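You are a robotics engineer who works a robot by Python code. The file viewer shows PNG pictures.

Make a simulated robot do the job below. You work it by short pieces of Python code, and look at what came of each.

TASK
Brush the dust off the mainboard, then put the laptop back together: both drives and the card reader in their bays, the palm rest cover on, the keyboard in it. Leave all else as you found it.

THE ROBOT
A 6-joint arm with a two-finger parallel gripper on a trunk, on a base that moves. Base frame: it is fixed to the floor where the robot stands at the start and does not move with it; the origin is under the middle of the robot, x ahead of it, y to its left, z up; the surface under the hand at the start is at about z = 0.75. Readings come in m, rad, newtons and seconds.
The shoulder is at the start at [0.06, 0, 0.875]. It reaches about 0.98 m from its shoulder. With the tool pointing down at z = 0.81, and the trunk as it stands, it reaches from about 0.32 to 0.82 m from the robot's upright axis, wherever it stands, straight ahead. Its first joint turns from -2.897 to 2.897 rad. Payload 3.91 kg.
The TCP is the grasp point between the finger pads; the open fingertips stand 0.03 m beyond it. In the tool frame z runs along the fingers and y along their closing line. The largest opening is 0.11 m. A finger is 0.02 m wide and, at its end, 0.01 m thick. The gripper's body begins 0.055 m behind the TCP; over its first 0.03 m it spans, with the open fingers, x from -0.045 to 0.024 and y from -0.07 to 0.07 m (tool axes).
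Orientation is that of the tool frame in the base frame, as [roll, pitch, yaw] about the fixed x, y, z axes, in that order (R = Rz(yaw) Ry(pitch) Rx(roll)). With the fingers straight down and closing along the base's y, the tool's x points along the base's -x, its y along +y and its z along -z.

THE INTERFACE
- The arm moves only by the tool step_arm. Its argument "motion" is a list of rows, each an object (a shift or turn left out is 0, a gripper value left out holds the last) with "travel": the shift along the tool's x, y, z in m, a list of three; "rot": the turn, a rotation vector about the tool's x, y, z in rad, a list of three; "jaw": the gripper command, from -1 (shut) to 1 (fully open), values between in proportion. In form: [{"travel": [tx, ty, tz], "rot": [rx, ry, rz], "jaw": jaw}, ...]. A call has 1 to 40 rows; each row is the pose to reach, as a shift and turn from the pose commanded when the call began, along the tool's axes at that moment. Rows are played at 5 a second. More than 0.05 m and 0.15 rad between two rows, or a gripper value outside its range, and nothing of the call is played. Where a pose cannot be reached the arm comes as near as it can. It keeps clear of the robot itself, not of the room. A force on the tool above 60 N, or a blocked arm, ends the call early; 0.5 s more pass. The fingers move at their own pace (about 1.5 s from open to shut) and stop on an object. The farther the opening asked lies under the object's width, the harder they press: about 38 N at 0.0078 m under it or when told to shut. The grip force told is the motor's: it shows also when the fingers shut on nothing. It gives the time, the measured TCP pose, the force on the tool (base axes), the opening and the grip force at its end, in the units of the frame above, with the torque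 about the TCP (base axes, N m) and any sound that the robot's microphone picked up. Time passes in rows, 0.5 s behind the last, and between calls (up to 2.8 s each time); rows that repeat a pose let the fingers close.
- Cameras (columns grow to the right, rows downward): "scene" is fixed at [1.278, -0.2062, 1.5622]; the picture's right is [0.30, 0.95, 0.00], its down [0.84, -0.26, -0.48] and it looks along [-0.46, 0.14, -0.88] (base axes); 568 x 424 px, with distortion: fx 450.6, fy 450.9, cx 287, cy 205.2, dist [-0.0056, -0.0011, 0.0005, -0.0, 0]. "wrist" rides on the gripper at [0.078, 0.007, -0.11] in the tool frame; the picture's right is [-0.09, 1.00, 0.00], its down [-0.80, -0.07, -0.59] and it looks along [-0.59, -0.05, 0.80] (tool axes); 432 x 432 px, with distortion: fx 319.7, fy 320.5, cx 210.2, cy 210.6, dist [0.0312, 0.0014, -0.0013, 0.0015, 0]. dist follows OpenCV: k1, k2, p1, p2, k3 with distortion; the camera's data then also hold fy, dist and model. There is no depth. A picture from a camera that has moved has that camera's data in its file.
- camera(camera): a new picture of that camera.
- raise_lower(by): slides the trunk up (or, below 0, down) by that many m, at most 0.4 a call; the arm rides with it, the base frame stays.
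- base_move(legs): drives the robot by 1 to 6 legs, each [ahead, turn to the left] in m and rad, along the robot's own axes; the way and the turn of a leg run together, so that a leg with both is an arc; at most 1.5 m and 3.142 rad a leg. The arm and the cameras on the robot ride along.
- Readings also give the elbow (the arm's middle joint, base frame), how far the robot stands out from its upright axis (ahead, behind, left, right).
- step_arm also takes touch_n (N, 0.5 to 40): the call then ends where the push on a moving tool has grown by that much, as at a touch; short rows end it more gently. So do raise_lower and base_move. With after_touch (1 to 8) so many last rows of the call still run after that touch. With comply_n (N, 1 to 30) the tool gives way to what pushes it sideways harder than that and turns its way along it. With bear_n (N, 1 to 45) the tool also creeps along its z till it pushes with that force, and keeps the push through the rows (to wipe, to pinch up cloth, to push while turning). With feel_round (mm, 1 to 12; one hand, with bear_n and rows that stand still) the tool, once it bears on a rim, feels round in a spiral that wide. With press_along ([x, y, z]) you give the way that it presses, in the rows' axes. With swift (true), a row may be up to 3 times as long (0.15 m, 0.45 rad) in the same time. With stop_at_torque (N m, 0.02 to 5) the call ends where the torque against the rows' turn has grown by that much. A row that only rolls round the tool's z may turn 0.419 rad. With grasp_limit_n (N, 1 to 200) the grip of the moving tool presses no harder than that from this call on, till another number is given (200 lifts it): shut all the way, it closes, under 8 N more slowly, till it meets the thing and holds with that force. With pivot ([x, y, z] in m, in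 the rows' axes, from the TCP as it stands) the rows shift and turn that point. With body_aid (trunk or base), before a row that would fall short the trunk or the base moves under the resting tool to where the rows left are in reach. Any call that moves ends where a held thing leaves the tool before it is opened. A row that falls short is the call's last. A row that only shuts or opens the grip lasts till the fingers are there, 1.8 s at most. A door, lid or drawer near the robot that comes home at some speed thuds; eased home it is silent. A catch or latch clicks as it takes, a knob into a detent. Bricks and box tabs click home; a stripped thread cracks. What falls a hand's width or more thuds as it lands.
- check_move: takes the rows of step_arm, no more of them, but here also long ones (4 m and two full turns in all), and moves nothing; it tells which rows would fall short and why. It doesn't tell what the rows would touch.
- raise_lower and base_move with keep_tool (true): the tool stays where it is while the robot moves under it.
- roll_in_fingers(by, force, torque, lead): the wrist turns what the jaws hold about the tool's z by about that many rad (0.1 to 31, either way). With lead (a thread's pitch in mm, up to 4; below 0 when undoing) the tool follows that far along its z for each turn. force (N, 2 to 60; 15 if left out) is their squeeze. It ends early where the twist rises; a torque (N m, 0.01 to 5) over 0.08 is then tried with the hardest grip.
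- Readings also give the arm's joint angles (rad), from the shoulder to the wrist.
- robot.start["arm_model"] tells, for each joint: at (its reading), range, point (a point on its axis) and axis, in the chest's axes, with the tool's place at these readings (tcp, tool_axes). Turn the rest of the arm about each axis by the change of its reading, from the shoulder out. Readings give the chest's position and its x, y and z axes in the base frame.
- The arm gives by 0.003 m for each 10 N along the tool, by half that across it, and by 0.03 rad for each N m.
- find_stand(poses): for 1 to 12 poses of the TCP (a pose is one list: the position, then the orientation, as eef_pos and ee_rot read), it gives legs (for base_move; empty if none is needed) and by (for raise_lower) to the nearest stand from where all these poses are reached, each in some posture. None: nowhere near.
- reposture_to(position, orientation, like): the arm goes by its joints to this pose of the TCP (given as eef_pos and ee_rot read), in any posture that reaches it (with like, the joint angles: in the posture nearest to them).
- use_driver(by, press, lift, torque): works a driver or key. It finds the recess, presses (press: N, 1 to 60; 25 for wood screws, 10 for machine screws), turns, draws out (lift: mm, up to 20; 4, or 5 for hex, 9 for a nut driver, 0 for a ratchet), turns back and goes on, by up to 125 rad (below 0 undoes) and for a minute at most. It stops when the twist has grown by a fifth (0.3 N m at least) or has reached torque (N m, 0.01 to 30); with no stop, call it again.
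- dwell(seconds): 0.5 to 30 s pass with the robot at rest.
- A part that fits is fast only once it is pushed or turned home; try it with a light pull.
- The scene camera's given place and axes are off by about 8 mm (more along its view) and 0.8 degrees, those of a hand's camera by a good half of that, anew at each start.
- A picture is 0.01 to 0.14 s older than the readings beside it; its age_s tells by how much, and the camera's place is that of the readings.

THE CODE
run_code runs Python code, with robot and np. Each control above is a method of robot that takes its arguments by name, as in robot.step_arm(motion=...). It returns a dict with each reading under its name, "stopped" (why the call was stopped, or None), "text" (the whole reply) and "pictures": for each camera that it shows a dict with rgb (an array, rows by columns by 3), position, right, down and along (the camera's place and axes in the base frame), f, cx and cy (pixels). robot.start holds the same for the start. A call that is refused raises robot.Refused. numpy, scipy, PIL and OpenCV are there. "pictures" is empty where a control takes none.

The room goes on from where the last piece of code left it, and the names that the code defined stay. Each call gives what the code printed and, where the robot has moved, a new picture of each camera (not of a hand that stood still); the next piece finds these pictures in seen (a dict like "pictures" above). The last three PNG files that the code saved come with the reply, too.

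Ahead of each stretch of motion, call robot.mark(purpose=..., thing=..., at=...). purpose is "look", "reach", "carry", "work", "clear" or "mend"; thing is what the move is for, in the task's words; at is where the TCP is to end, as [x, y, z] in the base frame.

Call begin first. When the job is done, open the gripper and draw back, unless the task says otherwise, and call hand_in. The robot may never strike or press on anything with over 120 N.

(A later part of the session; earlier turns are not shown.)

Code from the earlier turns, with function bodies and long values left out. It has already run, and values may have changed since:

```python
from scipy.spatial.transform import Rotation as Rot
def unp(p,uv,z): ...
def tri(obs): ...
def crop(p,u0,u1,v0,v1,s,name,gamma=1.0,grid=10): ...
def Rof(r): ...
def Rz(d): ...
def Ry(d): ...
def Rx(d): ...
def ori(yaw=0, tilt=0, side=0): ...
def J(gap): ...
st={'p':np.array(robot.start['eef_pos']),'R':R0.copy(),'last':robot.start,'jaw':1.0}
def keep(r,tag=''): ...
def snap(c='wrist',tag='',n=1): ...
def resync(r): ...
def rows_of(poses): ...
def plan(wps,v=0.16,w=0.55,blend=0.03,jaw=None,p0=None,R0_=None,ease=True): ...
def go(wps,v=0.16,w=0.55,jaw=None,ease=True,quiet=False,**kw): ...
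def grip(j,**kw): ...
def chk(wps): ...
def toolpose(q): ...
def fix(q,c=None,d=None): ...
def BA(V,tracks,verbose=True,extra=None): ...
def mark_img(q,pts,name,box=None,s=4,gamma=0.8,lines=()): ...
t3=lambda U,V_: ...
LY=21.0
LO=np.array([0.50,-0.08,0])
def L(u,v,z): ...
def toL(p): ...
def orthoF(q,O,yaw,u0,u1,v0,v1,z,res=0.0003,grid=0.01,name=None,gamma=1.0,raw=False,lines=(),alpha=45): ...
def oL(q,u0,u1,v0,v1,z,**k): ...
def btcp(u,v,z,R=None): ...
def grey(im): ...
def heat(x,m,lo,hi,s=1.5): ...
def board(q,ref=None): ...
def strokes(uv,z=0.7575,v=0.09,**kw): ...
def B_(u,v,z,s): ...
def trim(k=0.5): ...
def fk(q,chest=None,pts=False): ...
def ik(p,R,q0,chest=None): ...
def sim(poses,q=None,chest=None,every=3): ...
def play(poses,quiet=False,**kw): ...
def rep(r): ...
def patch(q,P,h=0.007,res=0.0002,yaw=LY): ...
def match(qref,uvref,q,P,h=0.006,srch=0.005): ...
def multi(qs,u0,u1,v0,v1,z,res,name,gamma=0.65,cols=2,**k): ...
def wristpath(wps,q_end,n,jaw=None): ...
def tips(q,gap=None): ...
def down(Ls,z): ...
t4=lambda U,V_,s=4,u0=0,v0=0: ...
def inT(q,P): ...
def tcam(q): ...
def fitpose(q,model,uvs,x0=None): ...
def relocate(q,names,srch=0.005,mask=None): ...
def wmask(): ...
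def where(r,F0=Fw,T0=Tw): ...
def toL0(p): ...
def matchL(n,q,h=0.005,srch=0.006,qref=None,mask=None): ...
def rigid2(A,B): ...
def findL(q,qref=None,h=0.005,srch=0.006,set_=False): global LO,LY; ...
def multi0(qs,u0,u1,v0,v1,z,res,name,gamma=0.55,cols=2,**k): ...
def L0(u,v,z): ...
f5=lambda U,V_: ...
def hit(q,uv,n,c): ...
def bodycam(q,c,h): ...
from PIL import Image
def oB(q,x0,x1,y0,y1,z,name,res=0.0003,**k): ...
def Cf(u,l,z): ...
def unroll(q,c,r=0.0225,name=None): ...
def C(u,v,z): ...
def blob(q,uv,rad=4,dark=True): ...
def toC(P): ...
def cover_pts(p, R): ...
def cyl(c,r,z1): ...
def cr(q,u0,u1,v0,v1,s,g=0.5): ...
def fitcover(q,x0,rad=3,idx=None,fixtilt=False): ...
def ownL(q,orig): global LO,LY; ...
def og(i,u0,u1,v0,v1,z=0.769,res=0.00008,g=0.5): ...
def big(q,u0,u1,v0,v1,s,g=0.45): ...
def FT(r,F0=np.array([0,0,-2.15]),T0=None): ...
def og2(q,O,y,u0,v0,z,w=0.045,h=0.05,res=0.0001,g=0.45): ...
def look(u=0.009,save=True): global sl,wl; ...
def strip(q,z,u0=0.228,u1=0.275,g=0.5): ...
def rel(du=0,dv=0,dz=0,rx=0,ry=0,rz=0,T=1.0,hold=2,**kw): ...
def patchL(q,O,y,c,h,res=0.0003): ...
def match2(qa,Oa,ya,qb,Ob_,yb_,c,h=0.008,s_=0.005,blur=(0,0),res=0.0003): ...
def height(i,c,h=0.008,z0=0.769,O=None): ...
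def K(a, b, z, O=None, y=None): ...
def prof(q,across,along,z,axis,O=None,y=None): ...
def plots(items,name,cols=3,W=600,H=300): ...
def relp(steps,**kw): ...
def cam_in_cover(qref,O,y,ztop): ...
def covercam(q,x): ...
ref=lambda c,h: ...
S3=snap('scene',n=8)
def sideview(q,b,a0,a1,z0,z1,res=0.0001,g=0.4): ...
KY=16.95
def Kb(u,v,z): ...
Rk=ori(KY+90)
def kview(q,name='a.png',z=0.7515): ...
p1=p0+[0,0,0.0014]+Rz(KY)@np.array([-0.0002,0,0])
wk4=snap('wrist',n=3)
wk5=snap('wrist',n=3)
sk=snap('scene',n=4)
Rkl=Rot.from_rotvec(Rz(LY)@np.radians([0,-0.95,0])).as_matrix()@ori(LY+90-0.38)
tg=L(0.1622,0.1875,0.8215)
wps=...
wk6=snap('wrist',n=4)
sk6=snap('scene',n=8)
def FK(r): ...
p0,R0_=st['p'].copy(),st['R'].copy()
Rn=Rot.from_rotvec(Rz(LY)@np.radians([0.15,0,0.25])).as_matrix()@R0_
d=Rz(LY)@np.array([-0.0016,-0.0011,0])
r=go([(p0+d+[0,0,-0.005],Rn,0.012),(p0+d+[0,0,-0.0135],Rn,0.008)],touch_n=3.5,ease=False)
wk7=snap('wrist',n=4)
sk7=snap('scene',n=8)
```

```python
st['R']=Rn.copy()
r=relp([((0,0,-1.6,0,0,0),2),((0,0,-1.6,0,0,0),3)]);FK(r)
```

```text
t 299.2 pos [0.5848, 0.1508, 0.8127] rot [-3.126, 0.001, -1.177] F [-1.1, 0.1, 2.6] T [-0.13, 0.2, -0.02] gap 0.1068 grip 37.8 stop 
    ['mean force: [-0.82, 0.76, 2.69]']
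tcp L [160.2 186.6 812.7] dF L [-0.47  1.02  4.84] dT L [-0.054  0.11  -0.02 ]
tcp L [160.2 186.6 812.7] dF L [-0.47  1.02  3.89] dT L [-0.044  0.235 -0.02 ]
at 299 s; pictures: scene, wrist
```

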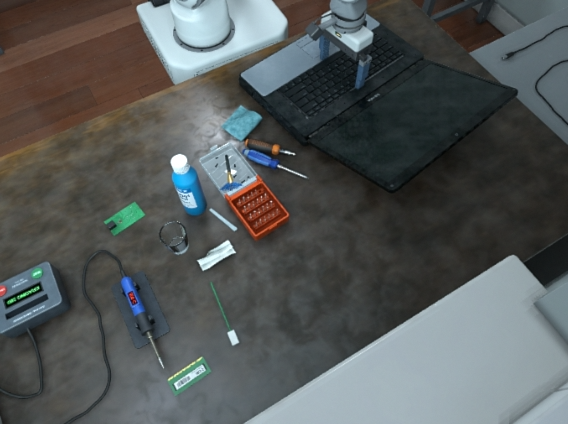

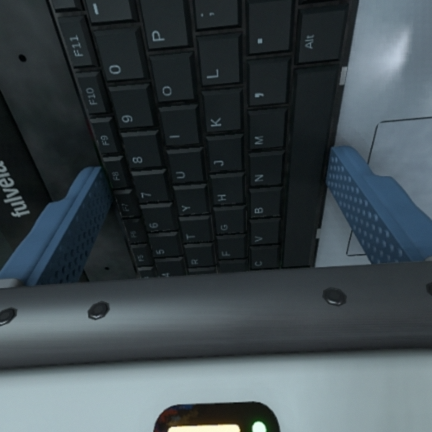

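```python
def kgap(name='a.png'):
    global wk
    wk=snap('wrist',n=4)
    I1=np.array(oL(wk,0.099,0.115,0.135,0.24,0.7795,res=0.00006,gamma=0.45,alpha=35,grid=0.002))
    I2=np.array(oL(wk,0.210,0.238,0.12,0.255,0.7815,res=0.00006*135/105,gamma=0.45,alpha=35,grid=0.002))
    m=min(I1.shape[1],I2.shape[1]);Image.fromarray(np.vstack([I1[:,:m],I2[:,:m]])).save(name)
    print('cam',np.round(toL(fix(wk)['position'])*1000,1))
kgap('b.png')
r=relp([((0,0,2.4,0,-0.5,0),2),((2.6,0,3.0,0,-1.2,0),2),((2.6,0,0.7,0,-1.2,0),3),((2.6,0,0.7,0,-1.2,0),2)]);FK(r)
kgap()
```

```text
cam [153.8 106.4 918.7]
t 301.1 pos [0.5864, 0.1511, 0.8123] rot [-3.103, 0.004, -1.179] F [0.1, 0.4, 0.0] T [-0.03, 0.05, 0.01] gap 0.1068 grip 37.2 stop 
    ['mean force: [-0.05, 0.46, -0.15]']
tcp L [161.8 186.3 812.3] dF L [0.13 0.44 2.  ] dT L [-0.019 -0.067  0.01 ]
tcp L [161.8 186.3 812.3] dF L [0.13 0.44 1.05] dT L [-0.009  0.058  0.01 ]
cam [154.  105.8 918.4]
at 301 s; pictures: scene, wrist, b.png, a.png
```

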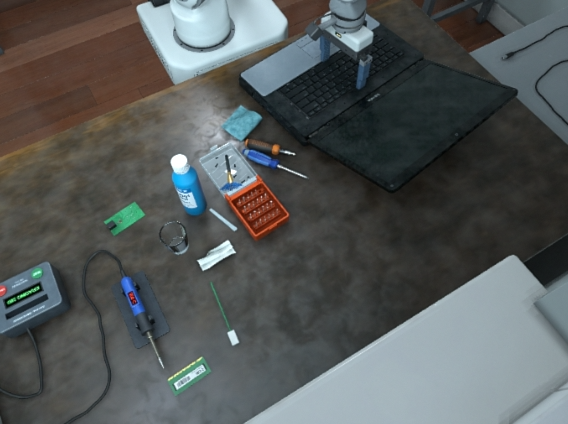

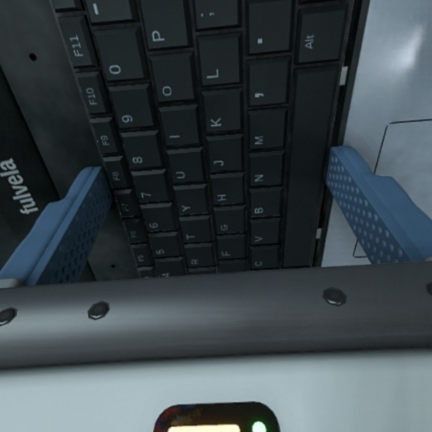

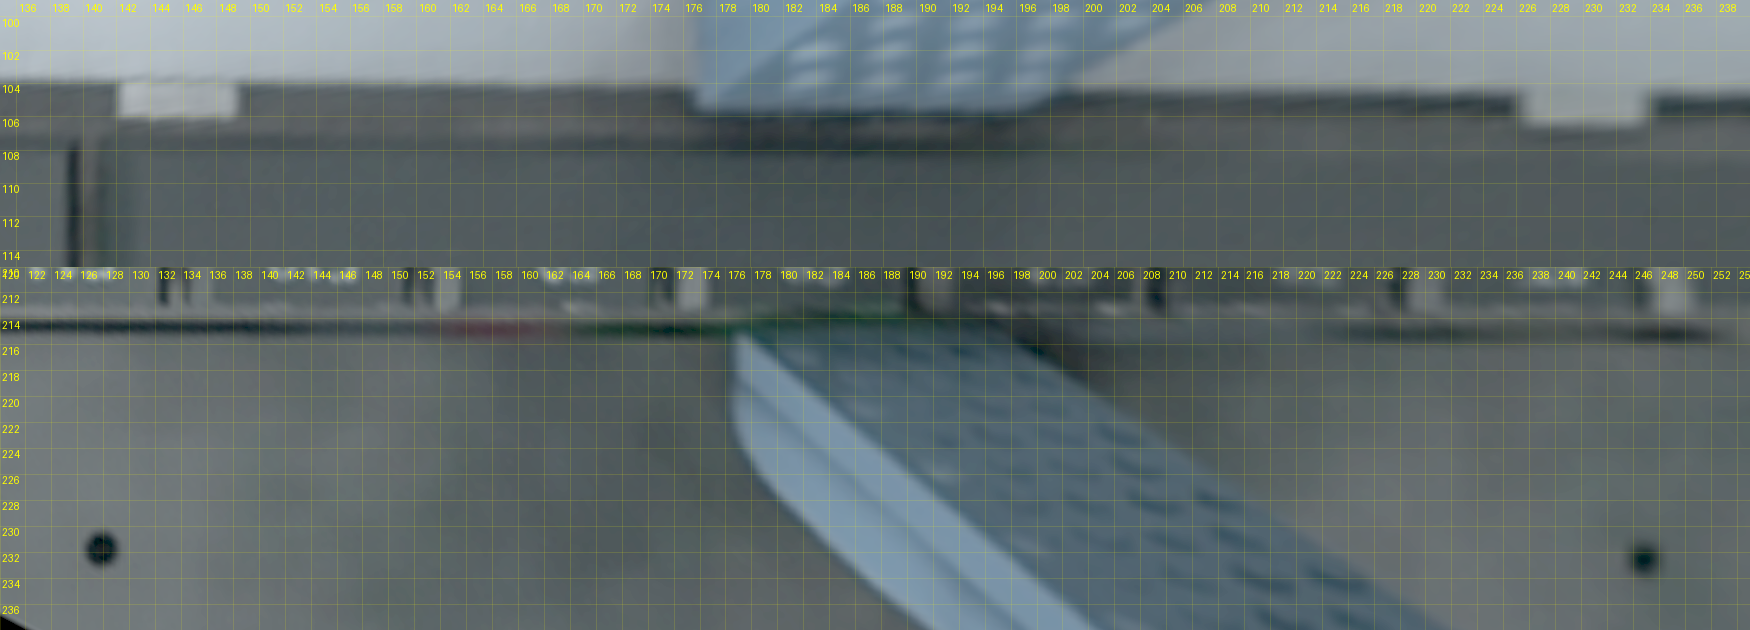

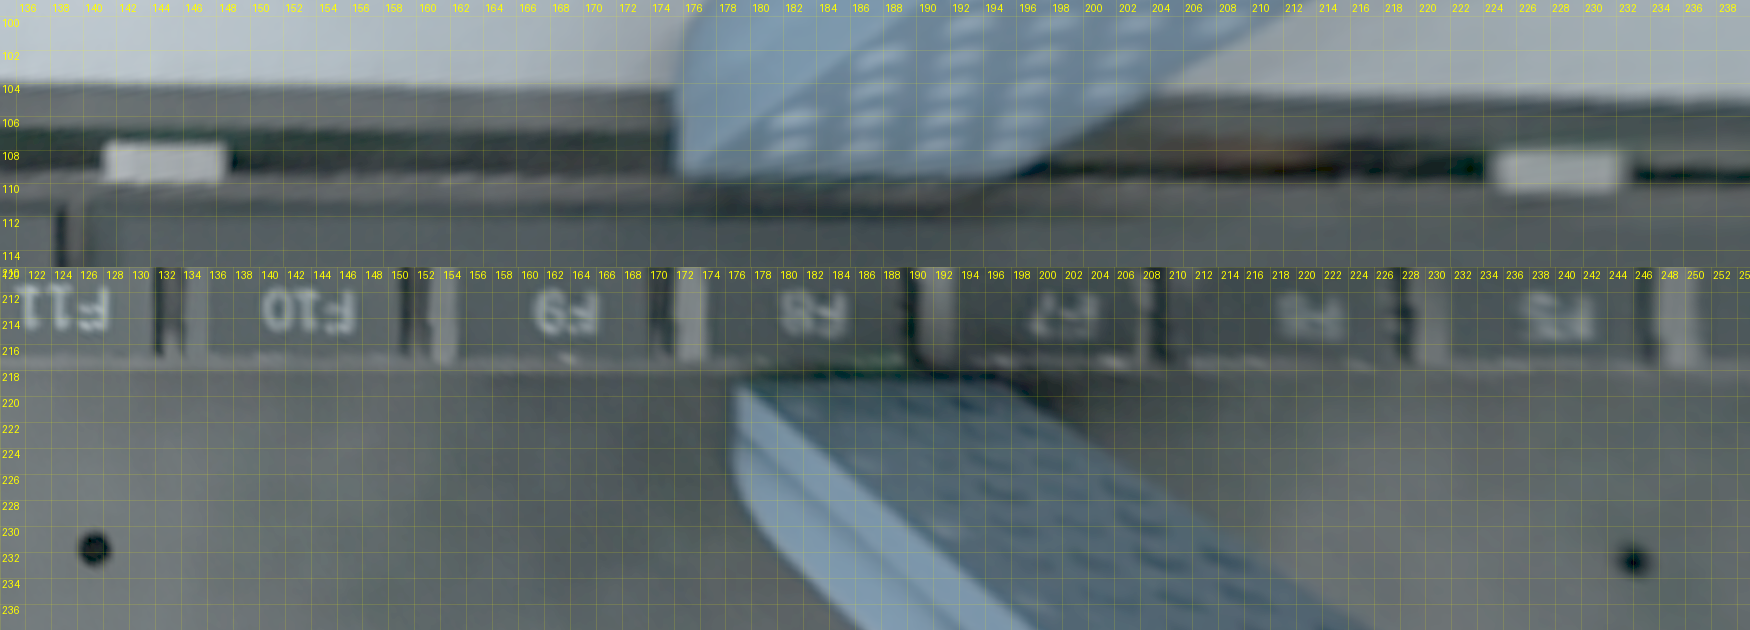

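```python
r=relp([((-2.0,0.6,0.1,0,0,-0.03),3),((-2.0,0.6,0.1,0,0,-0.03),3)]);FK(r)
kgap()
```

```text
t 302.4 pos [0.585, 0.152, 0.8117] rot [-3.101, 0.002, -1.179] F [0.0, -0.5, -0.4] T [-0.04, 0.07, 0.03] gap 0.1068 grip 37.3 stop 
    ['mean force: [0.04, -0.43, -0.58]']
tcp L [160.8 187.6 811.7] dF L [-0.13 -0.41  1.57] dT L [-0.02  -0.045  0.03 ]
tcp L [160.8 187.6 811.7] dF L [-0.13 -0.41  0.62] dT L [-0.01  0.08  0.03]
cam [151.9 107.5 918.3]
at 302 s; pictures: scene, wrist, a.png
```

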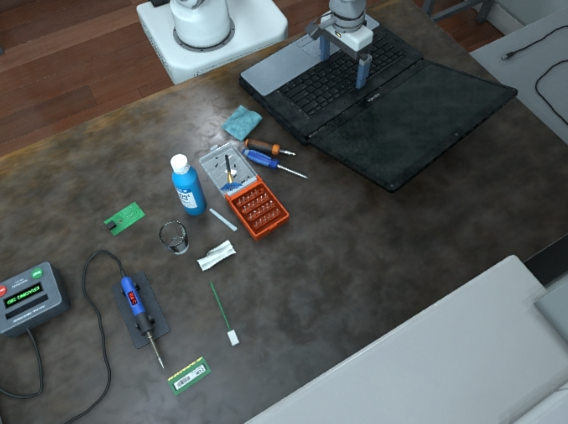

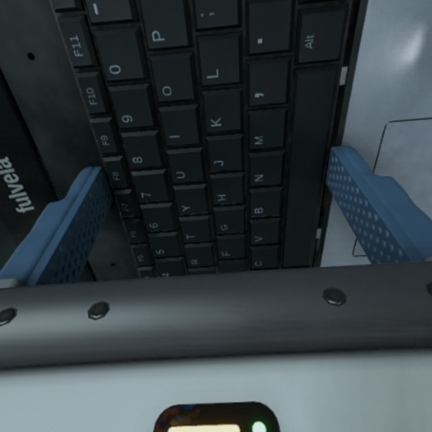

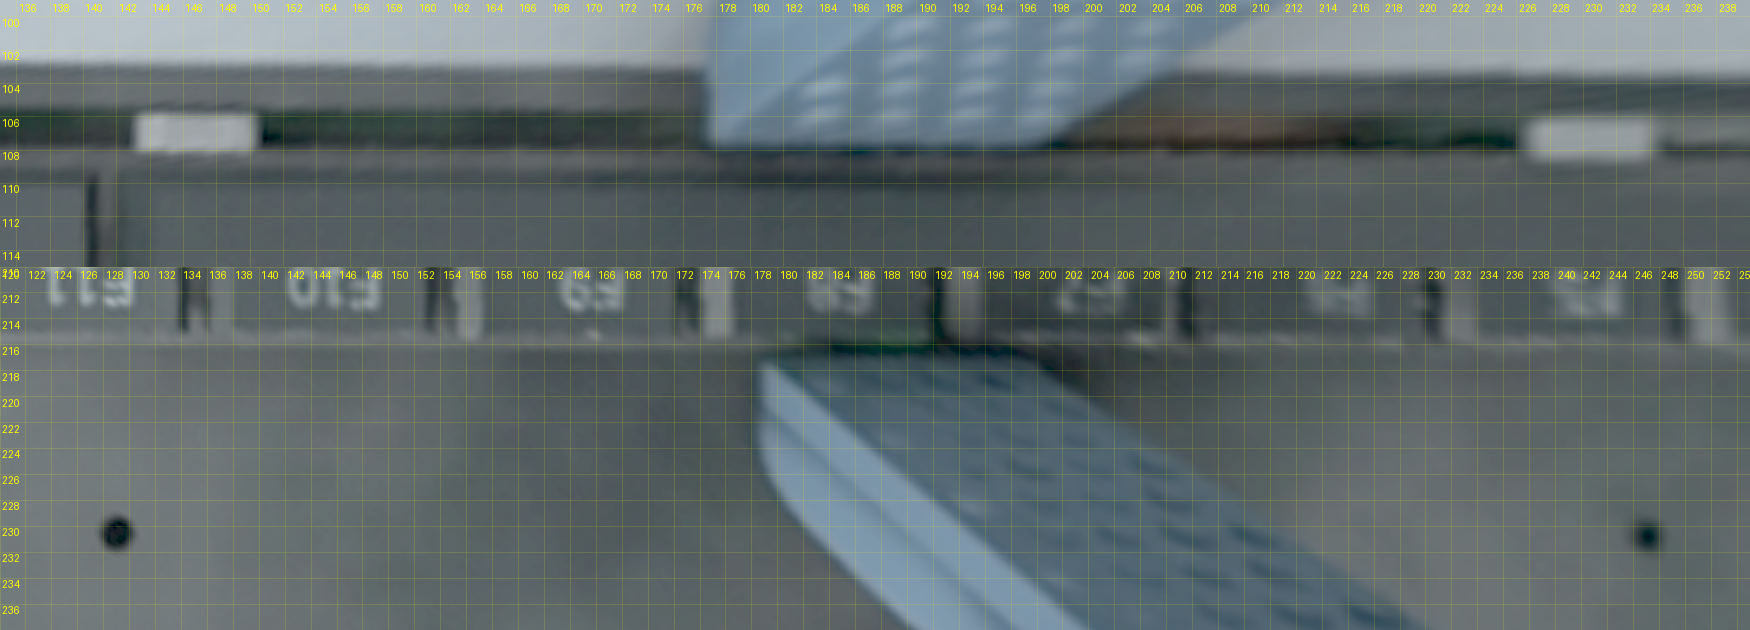

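```python
def covershift(q,qref=S3):
    o=[]
    for n,c in[('FL',(0.016,0.008,0.7772)),('BL silver',(0.098,0.010,0.7787)),('BR silver',(0.100,0.368,0.7787)),('FR',(0.020,0.368,0.7772)),('logo',(0.261,0.188,0.7795)),('wall',(0.066,-0.003,0.762))]:
        d,mv=match2(qref,LO,LY,q,LO,LY,np.array(c),h=0.012 if n!='logo' else 0.008,s_=0.006)
        o.append((n,None if d is None else np.round(d*1000,2).tolist(),round(mv,2)))
    print(o)
sk8=snap('scene',n=8);covershift(sk7);covershift(sk8)
```

```text
[('FL', None, 0.39), ('BL silver', None, 0.92), ('BR silver', [-0.14000000059604645, -0.009999999776482582], 1.0), ('FR', None, 0.25), ('logo', [0.029999999329447746, -0.029999999329447746], 1.0), ('wall', None, 0.14)]
[('FL', None, 0.38), ('BL silver', None, 0.9), ('BR silver', [-0.28999999165534973, -1.0800000429153442], 1.0), ('FR', None, 0.25), ('logo', [0.019999999552965164, -0.009999999776482582], 1.0), ('wall', None, 0.16)]
at 302 s; pictures: none, as the robot has not moved
```

```python
covershift(sk8,sk7);covershift(sk7,sk6);covershift(sk6,sk)
```

```text
[('FL', [-1.1200000047683716, 0.8500000238418579], 1.0), ('BL silver', [-0.6499999761581421, 0.7300000190734863], 1.0), ('BR silver', [-0.12999999523162842, -1.1299999952316284], 1.0), ('FR', [-4.519999980926514, 2.3299999237060547], 1.0), ('logo', [-0.009999999776482582, 0.019999999552965164], 1.0), ('wall', [0.029999999329447746, -0.11999999731779099], 0.97)]
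[('FL', [-0.0, -0.029999999329447746], 1.0), ('BL silver', [0.0, 0.019999999552965164], 1.0), ('BR silver', [0.10000000149011612, -0.009999999776482582], 1.0), ('FR', None, 0.95), ('logo', [-0.009999999776482582, -0.029999999329447746], 0.99), ('wall', [-0.029999999329447746, -0.03999999910593033], 1.0)]
[('FL', [-0.009999999776482582, -0.3199999928474426], 0.98), ('BL silver', [0.009999999776482582, 0.05999999865889549], 1.0), ('BR silver', [-0.25, 0.07000000029802322], 1.0), ('FR', None, 0.29), ('logo', [0.05000000074505806, -0.0], 0.99), ('wall', [0.07000000029802322, -0.49000000953674316], 0.89)]
at 302 s; pictures: none, as the robot has not moved
```

```python
r=relp([((0,0,0.2,0,0.3,0),1)])
r=grip(1.0);FK(r)
kgap();sk9=snap('scene',n=8);covershift(sk9,sk7)
oL(sk9,0.08,0.26,0.0,0.38,0.779,res=0.00024,name='b.png',gamma=0.5,alpha=30)
```

```text
t 303.2 pos [0.5852, 0.1512, 0.811] rot [-3.115, 0.002, -1.176] F [1.0, -0.8, -0.4] T [-0.14, -0.07, -0.05] gap 0.1068 grip 37.7 stop 
tcp L [160.7 186.8 811. ] dF L [ 0.62 -1.12  1.75] dT L [-0.166 -0.136 -0.05 ]
resid mm [-0.2  0.4  1. ]
t 303.7 pos [0.5853, 0.151, 0.8109] rot [-3.108, 0.007, -1.175] F [-0.2, 0.3, 0.7] T [-0.01, -0.01, -0.04] gap 0.11 grip 0.0 stop 
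    ['mean force: [0.01, 0.03, -0.46]']
tcp L [160.7 186.6 810.9] dF L [0.02 0.02 0.74] dT L [-0.013 -0.005 -0.04 ]
cam [153.  105.5 918.1]
[('FL', [-0.8999999761581421, 0.4000000059604645], 1.0), ('BL silver', [-0.3199999928474426, 0.20999999344348907], 1.0), ('BR silver', [-1.0299999713897705, -0.25999999046325684], 1.0), ('FR', [-1.1799999475479126, -2.059999942779541], 1.0), ('logo', [-0.0, 0.0], 1.0), ('wall', [0.07000000029802322, -0.03999999910593033], 0.98)]
at 304 s; pictures: scene, wrist, a.png, b.png
```

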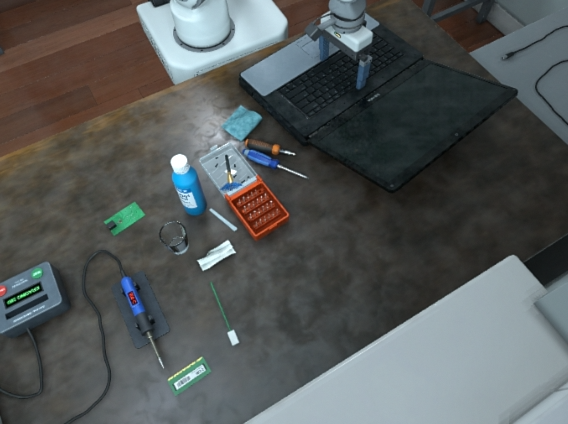

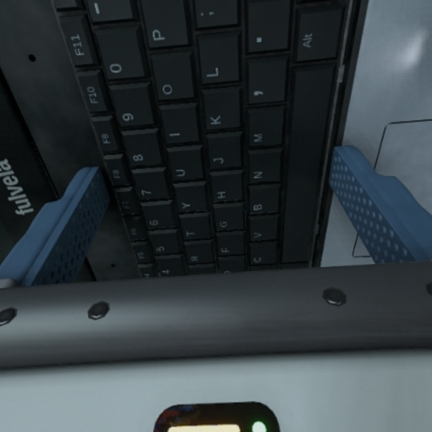

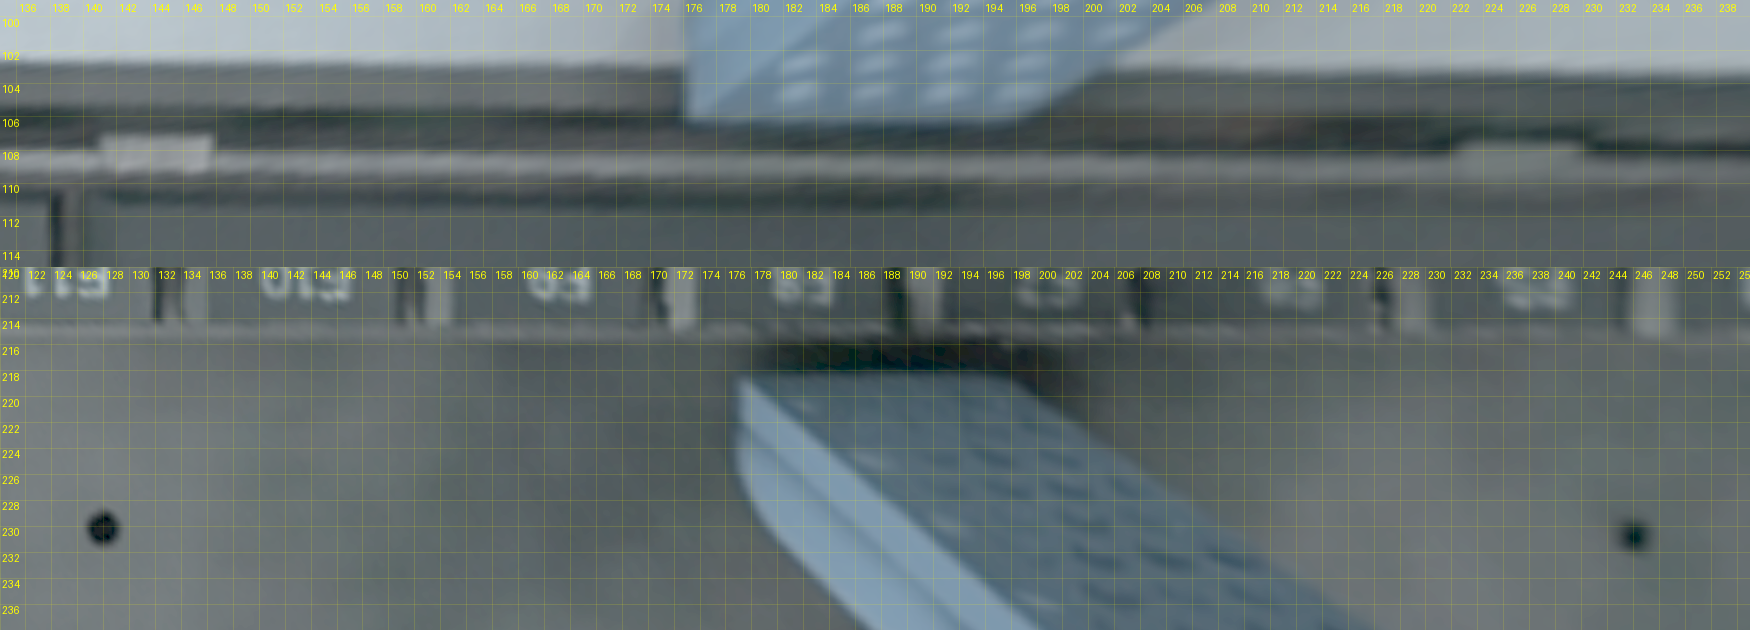

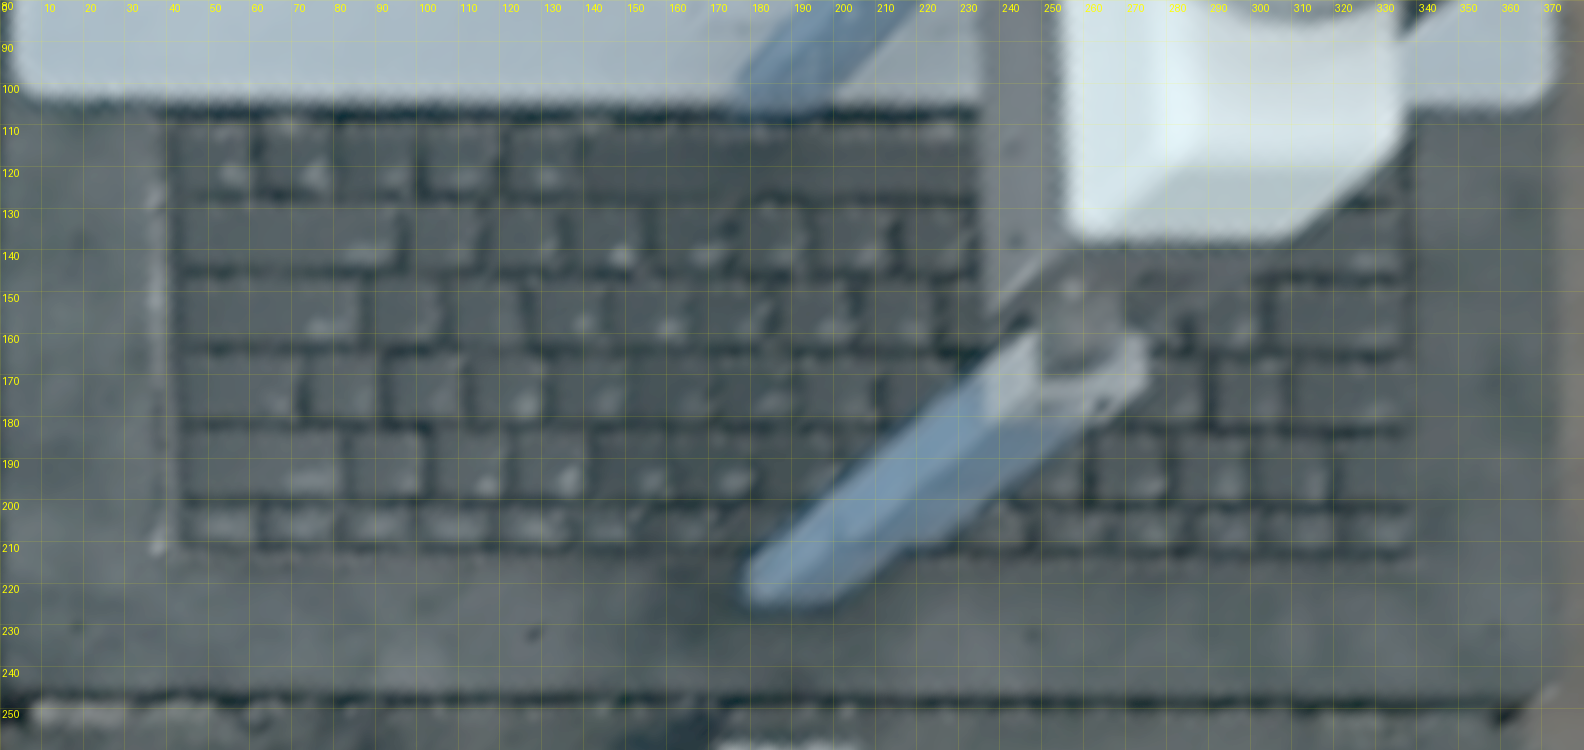

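```python
import inspect
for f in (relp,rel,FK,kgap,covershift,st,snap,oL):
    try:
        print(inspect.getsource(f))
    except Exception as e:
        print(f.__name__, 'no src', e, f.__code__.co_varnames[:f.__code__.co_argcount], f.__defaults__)
kgap()
```

```text
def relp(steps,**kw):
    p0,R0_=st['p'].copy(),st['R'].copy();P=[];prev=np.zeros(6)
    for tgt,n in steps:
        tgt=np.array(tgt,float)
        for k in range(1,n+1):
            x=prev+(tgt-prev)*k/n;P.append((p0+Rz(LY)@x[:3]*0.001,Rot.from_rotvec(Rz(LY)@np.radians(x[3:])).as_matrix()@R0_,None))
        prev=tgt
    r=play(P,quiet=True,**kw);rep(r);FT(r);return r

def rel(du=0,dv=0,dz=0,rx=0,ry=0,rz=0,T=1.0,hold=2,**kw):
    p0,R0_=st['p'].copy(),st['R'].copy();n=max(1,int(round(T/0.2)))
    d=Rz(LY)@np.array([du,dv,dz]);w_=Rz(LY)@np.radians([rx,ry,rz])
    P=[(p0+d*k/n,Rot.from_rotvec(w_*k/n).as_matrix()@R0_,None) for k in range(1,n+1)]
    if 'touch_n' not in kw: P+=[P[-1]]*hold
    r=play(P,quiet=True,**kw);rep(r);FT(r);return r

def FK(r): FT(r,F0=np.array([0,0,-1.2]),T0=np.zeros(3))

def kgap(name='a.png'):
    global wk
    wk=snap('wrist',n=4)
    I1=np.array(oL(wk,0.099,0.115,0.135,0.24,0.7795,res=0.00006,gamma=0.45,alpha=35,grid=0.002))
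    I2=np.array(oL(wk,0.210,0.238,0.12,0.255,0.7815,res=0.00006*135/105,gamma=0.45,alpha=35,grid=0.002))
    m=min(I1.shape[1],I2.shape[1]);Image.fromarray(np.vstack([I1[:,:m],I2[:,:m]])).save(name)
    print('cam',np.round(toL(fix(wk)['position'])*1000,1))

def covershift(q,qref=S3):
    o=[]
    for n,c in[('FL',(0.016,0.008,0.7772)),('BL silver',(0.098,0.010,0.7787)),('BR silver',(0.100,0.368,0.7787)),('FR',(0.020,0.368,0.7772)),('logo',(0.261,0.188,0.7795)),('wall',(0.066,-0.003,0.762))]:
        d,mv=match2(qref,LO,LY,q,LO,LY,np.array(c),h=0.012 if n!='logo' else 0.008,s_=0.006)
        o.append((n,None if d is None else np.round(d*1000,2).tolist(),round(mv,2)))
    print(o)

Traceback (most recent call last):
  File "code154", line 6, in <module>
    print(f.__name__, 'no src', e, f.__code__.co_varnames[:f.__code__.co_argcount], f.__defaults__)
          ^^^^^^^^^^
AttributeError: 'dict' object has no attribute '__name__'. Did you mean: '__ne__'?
at 304 s; pictures: none, as the robot has not moved
```

```python
kgap()
Image.fromarray(wk['rgb'].astype(np.uint8)).resize((864,864),Image.LANCZOS).save('b.png')
sk10=snap('scene',n=4)
Image.fromarray(sk10['rgb'].astype(np.uint8)).resize((1136,848),Image.LANCZOS).save('c.png')
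print(np.round(toL(st['p'])*1000,1))
```

```text
cam [153.  105.5 918.1]
[160.7 186.9 811.5]
at 304 s; pictures: a.png, b.png, c.png
```

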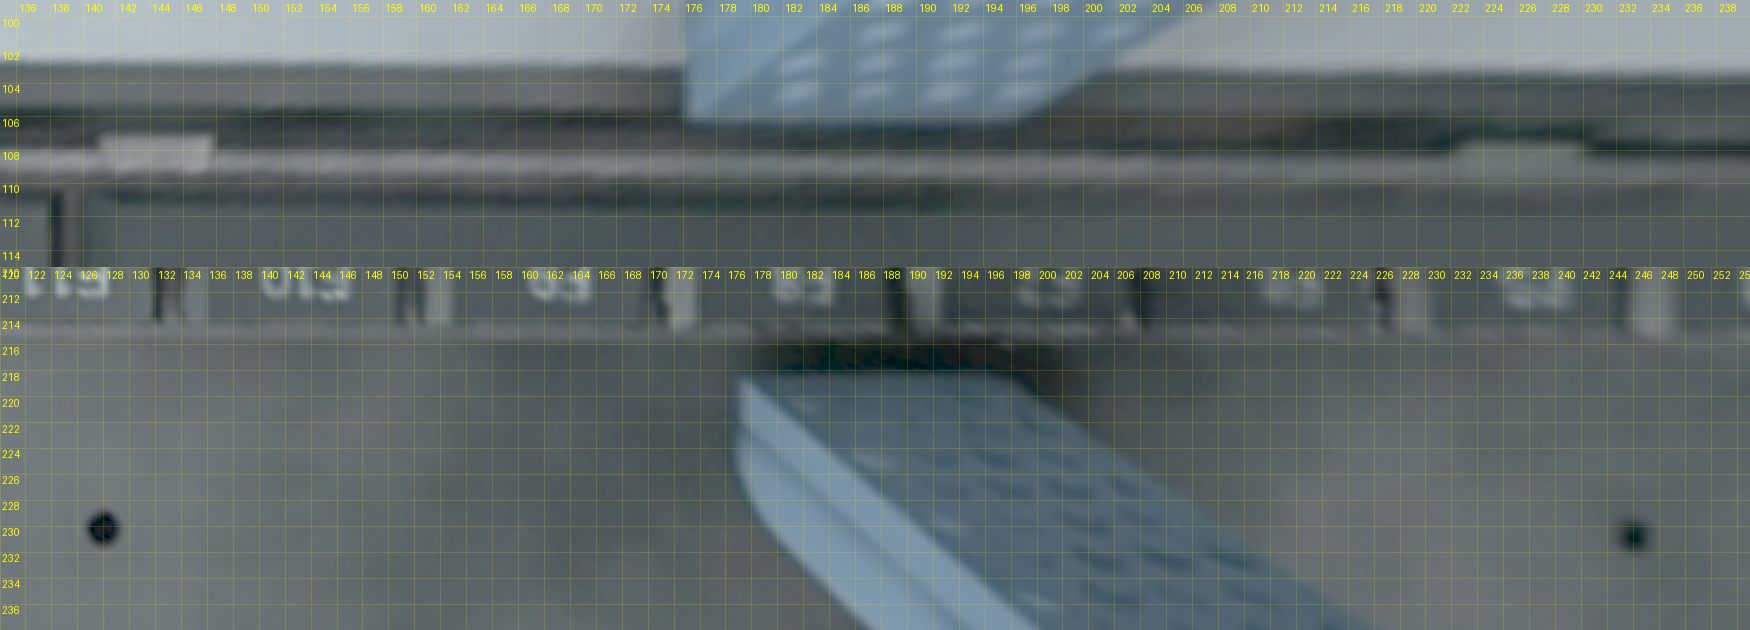

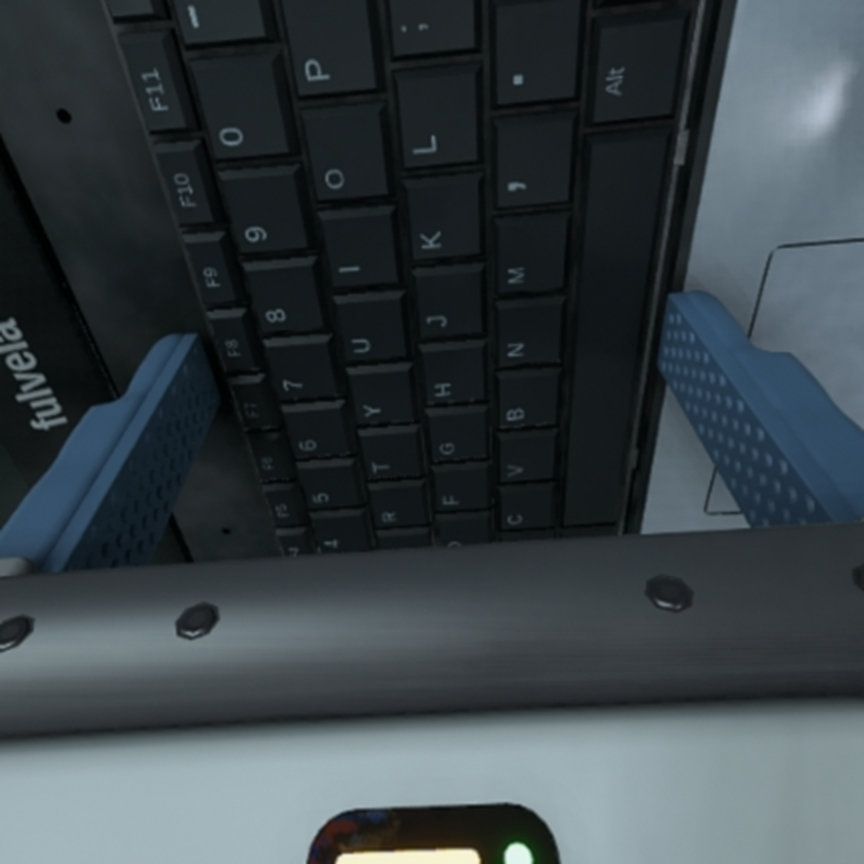

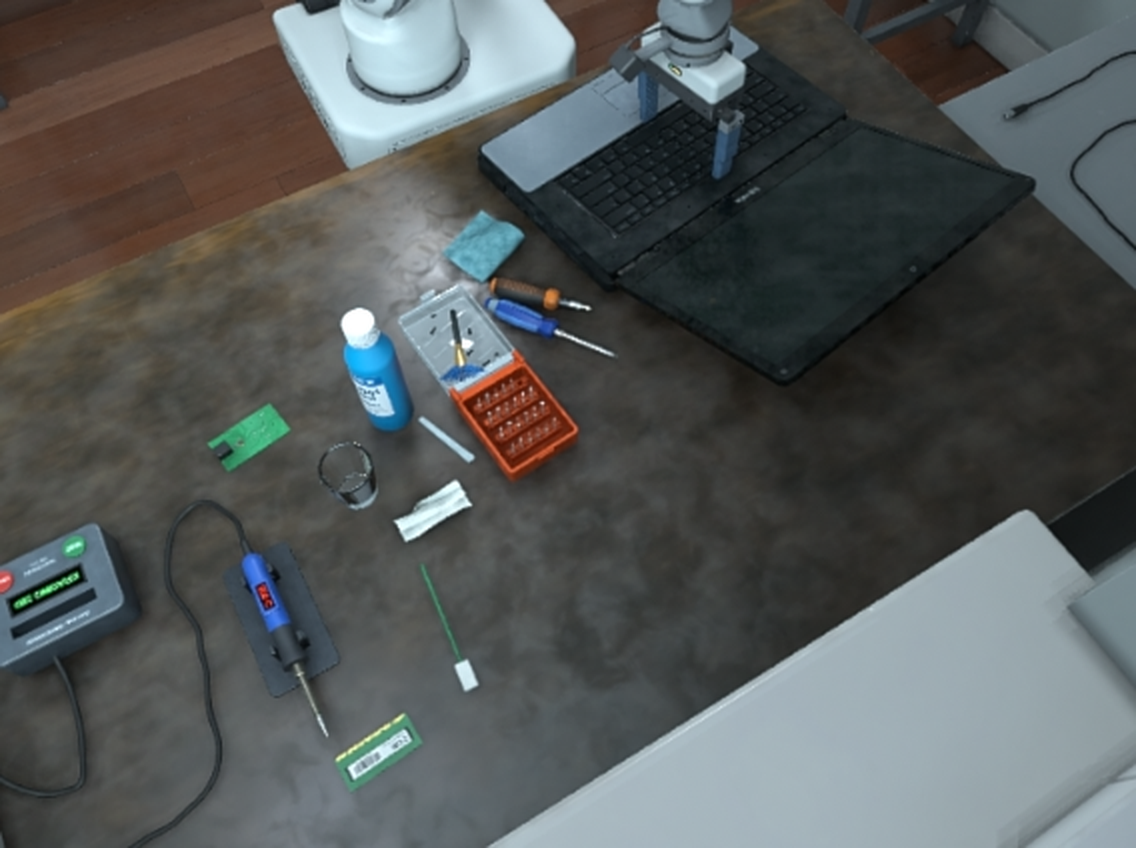

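```python
p=st['p']+Rz(LY)@np.array([-0.0033,0,-0.0002])
robot.mark(purpose='work',thing='keyboard',at=p.tolist())
r=relp([((-1.2,0,-0.2,0,0.8,0),2),((-3.3,0,-0.2,0,0.8,0),5)])
FK(r)
kgap()
q=snap('scene',n=4);covershift(q,sk10)
Image.fromarray(wk['rgb'].astype(np.uint8)).resize((864,864),Image.LANCZOS).save('b.png')
```

```text
t 305.3 pos [0.5825, 0.1493, 0.8125] rot [-3.12, 0.006, -1.178] F [0.4, 1.1, 0.3] T [0.01, -0.04, 0.01] gap 0.11 grip 0.1 stop 
tcp L [157.5 186.1 812.5] dF L [0.79 0.86 2.45] dT L [-0.016 -0.166  0.01 ]
tcp L [157.5 186.1 812.5] dF L [0.79 0.86 1.5 ] dT L [-0.006 -0.041  0.01 ]
cam [150.5 106.3 918.6]
[('FL', [-0.4099999964237213, -0.07000000029802322], 1.0), ('BL silver', [-0.7200000286102295, -0.0], 1.0), ('BR silver', [-0.7200000286102295, 0.05999999865889549], 1.0), ('FR', [-4.190000057220459, 1.4199999570846558], 1.0), ('logo', [-0.0, 0.019999999552965164], 1.0), ('wall', [0.07999999821186066, -0.029999999329447746], 0.96)]
at 305 s; pictures: scene, wrist, a.png, b.png
```

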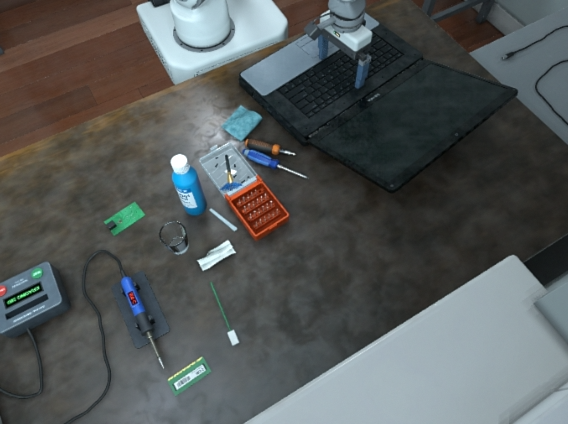

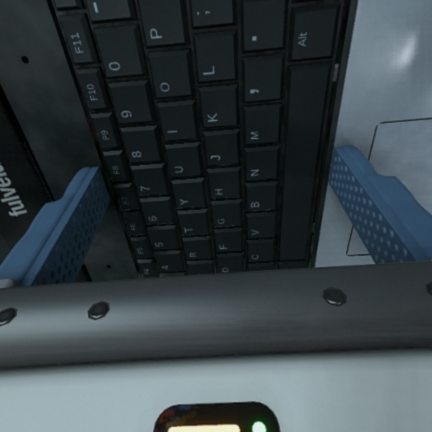

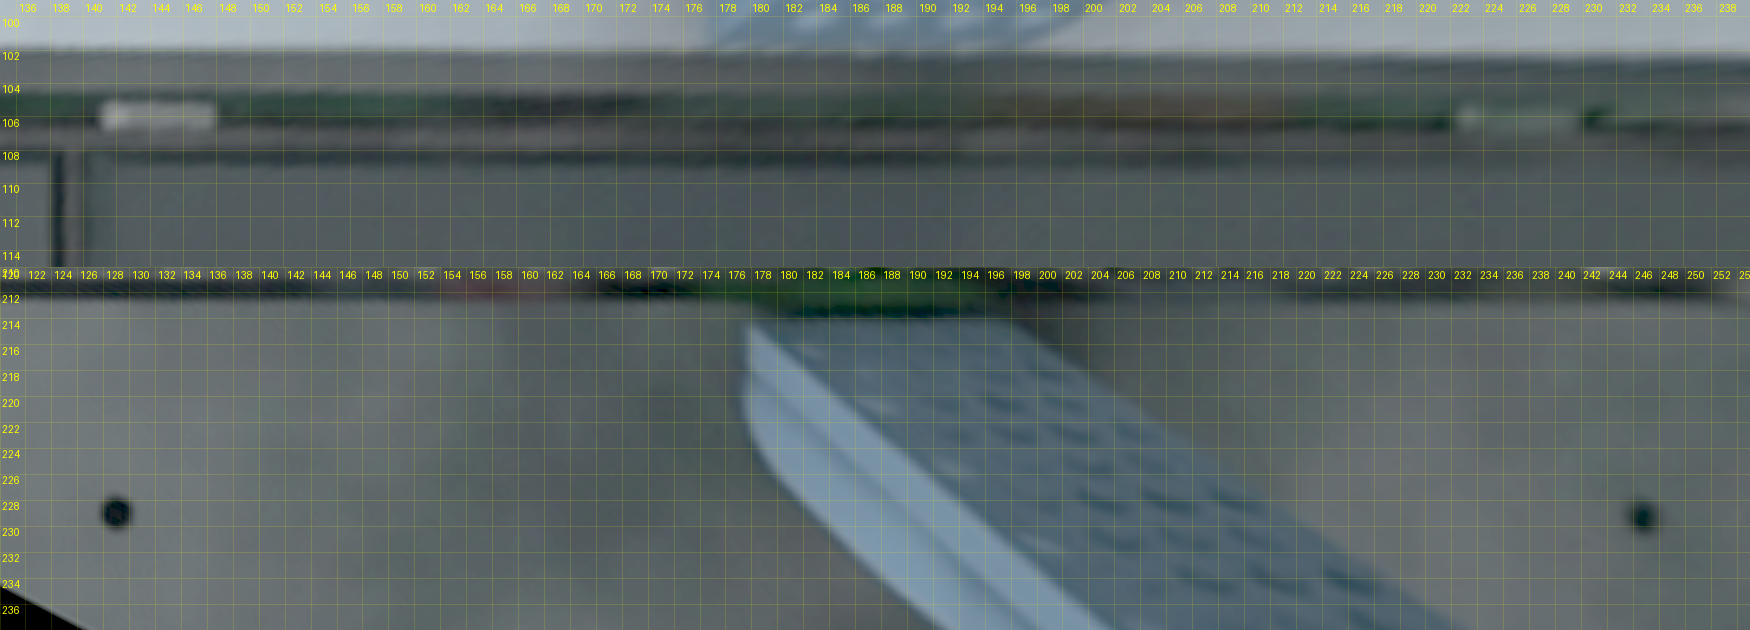

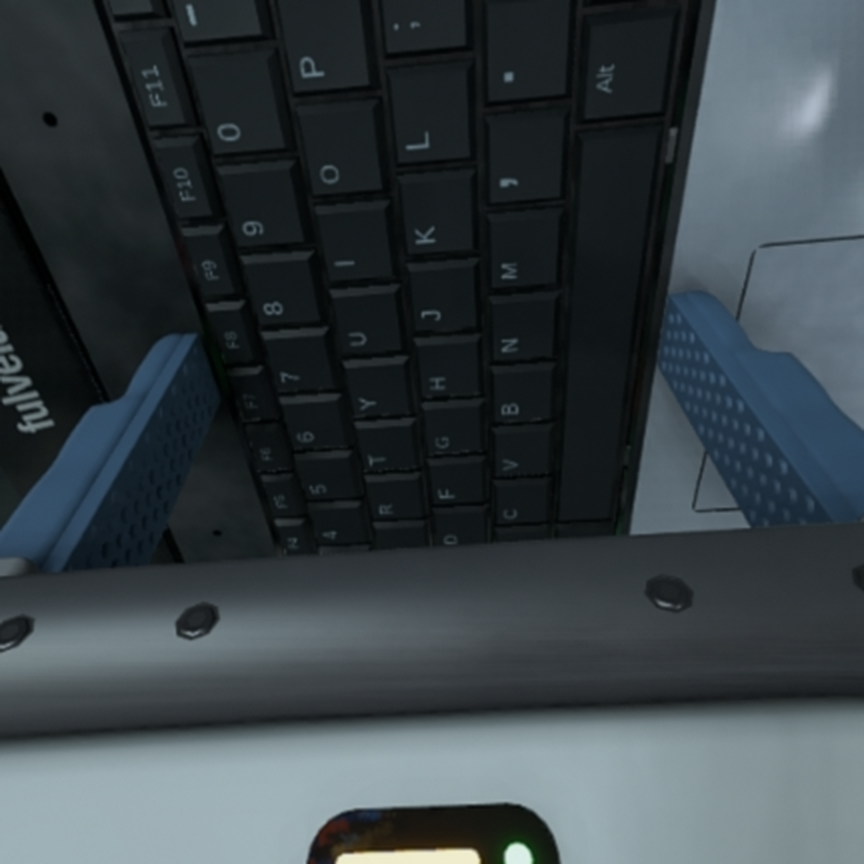

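```python
sk11=snap('scene',n=8)
oL(wk,0.09,0.25,0.12,0.37,0.779,res=0.00018,gamma=0.45,alpha=35,grid=0.01,name='a.png')
oL(sk11,-0.02,0.30,-0.03,0.41,0.779,res=0.0003,gamma=0.45,alpha=35,grid=0.02,name='b.png')
im=np.clip((wk['rgb']/255.)**0.5*255*1.25,0,255).astype(np.uint8)
Image.fromarray(im[:300]).resize((432*4,300*4),Image.LANCZOS).save('c.png')
```

```text
at 305 s; pictures: a.png, b.png, c.png
```

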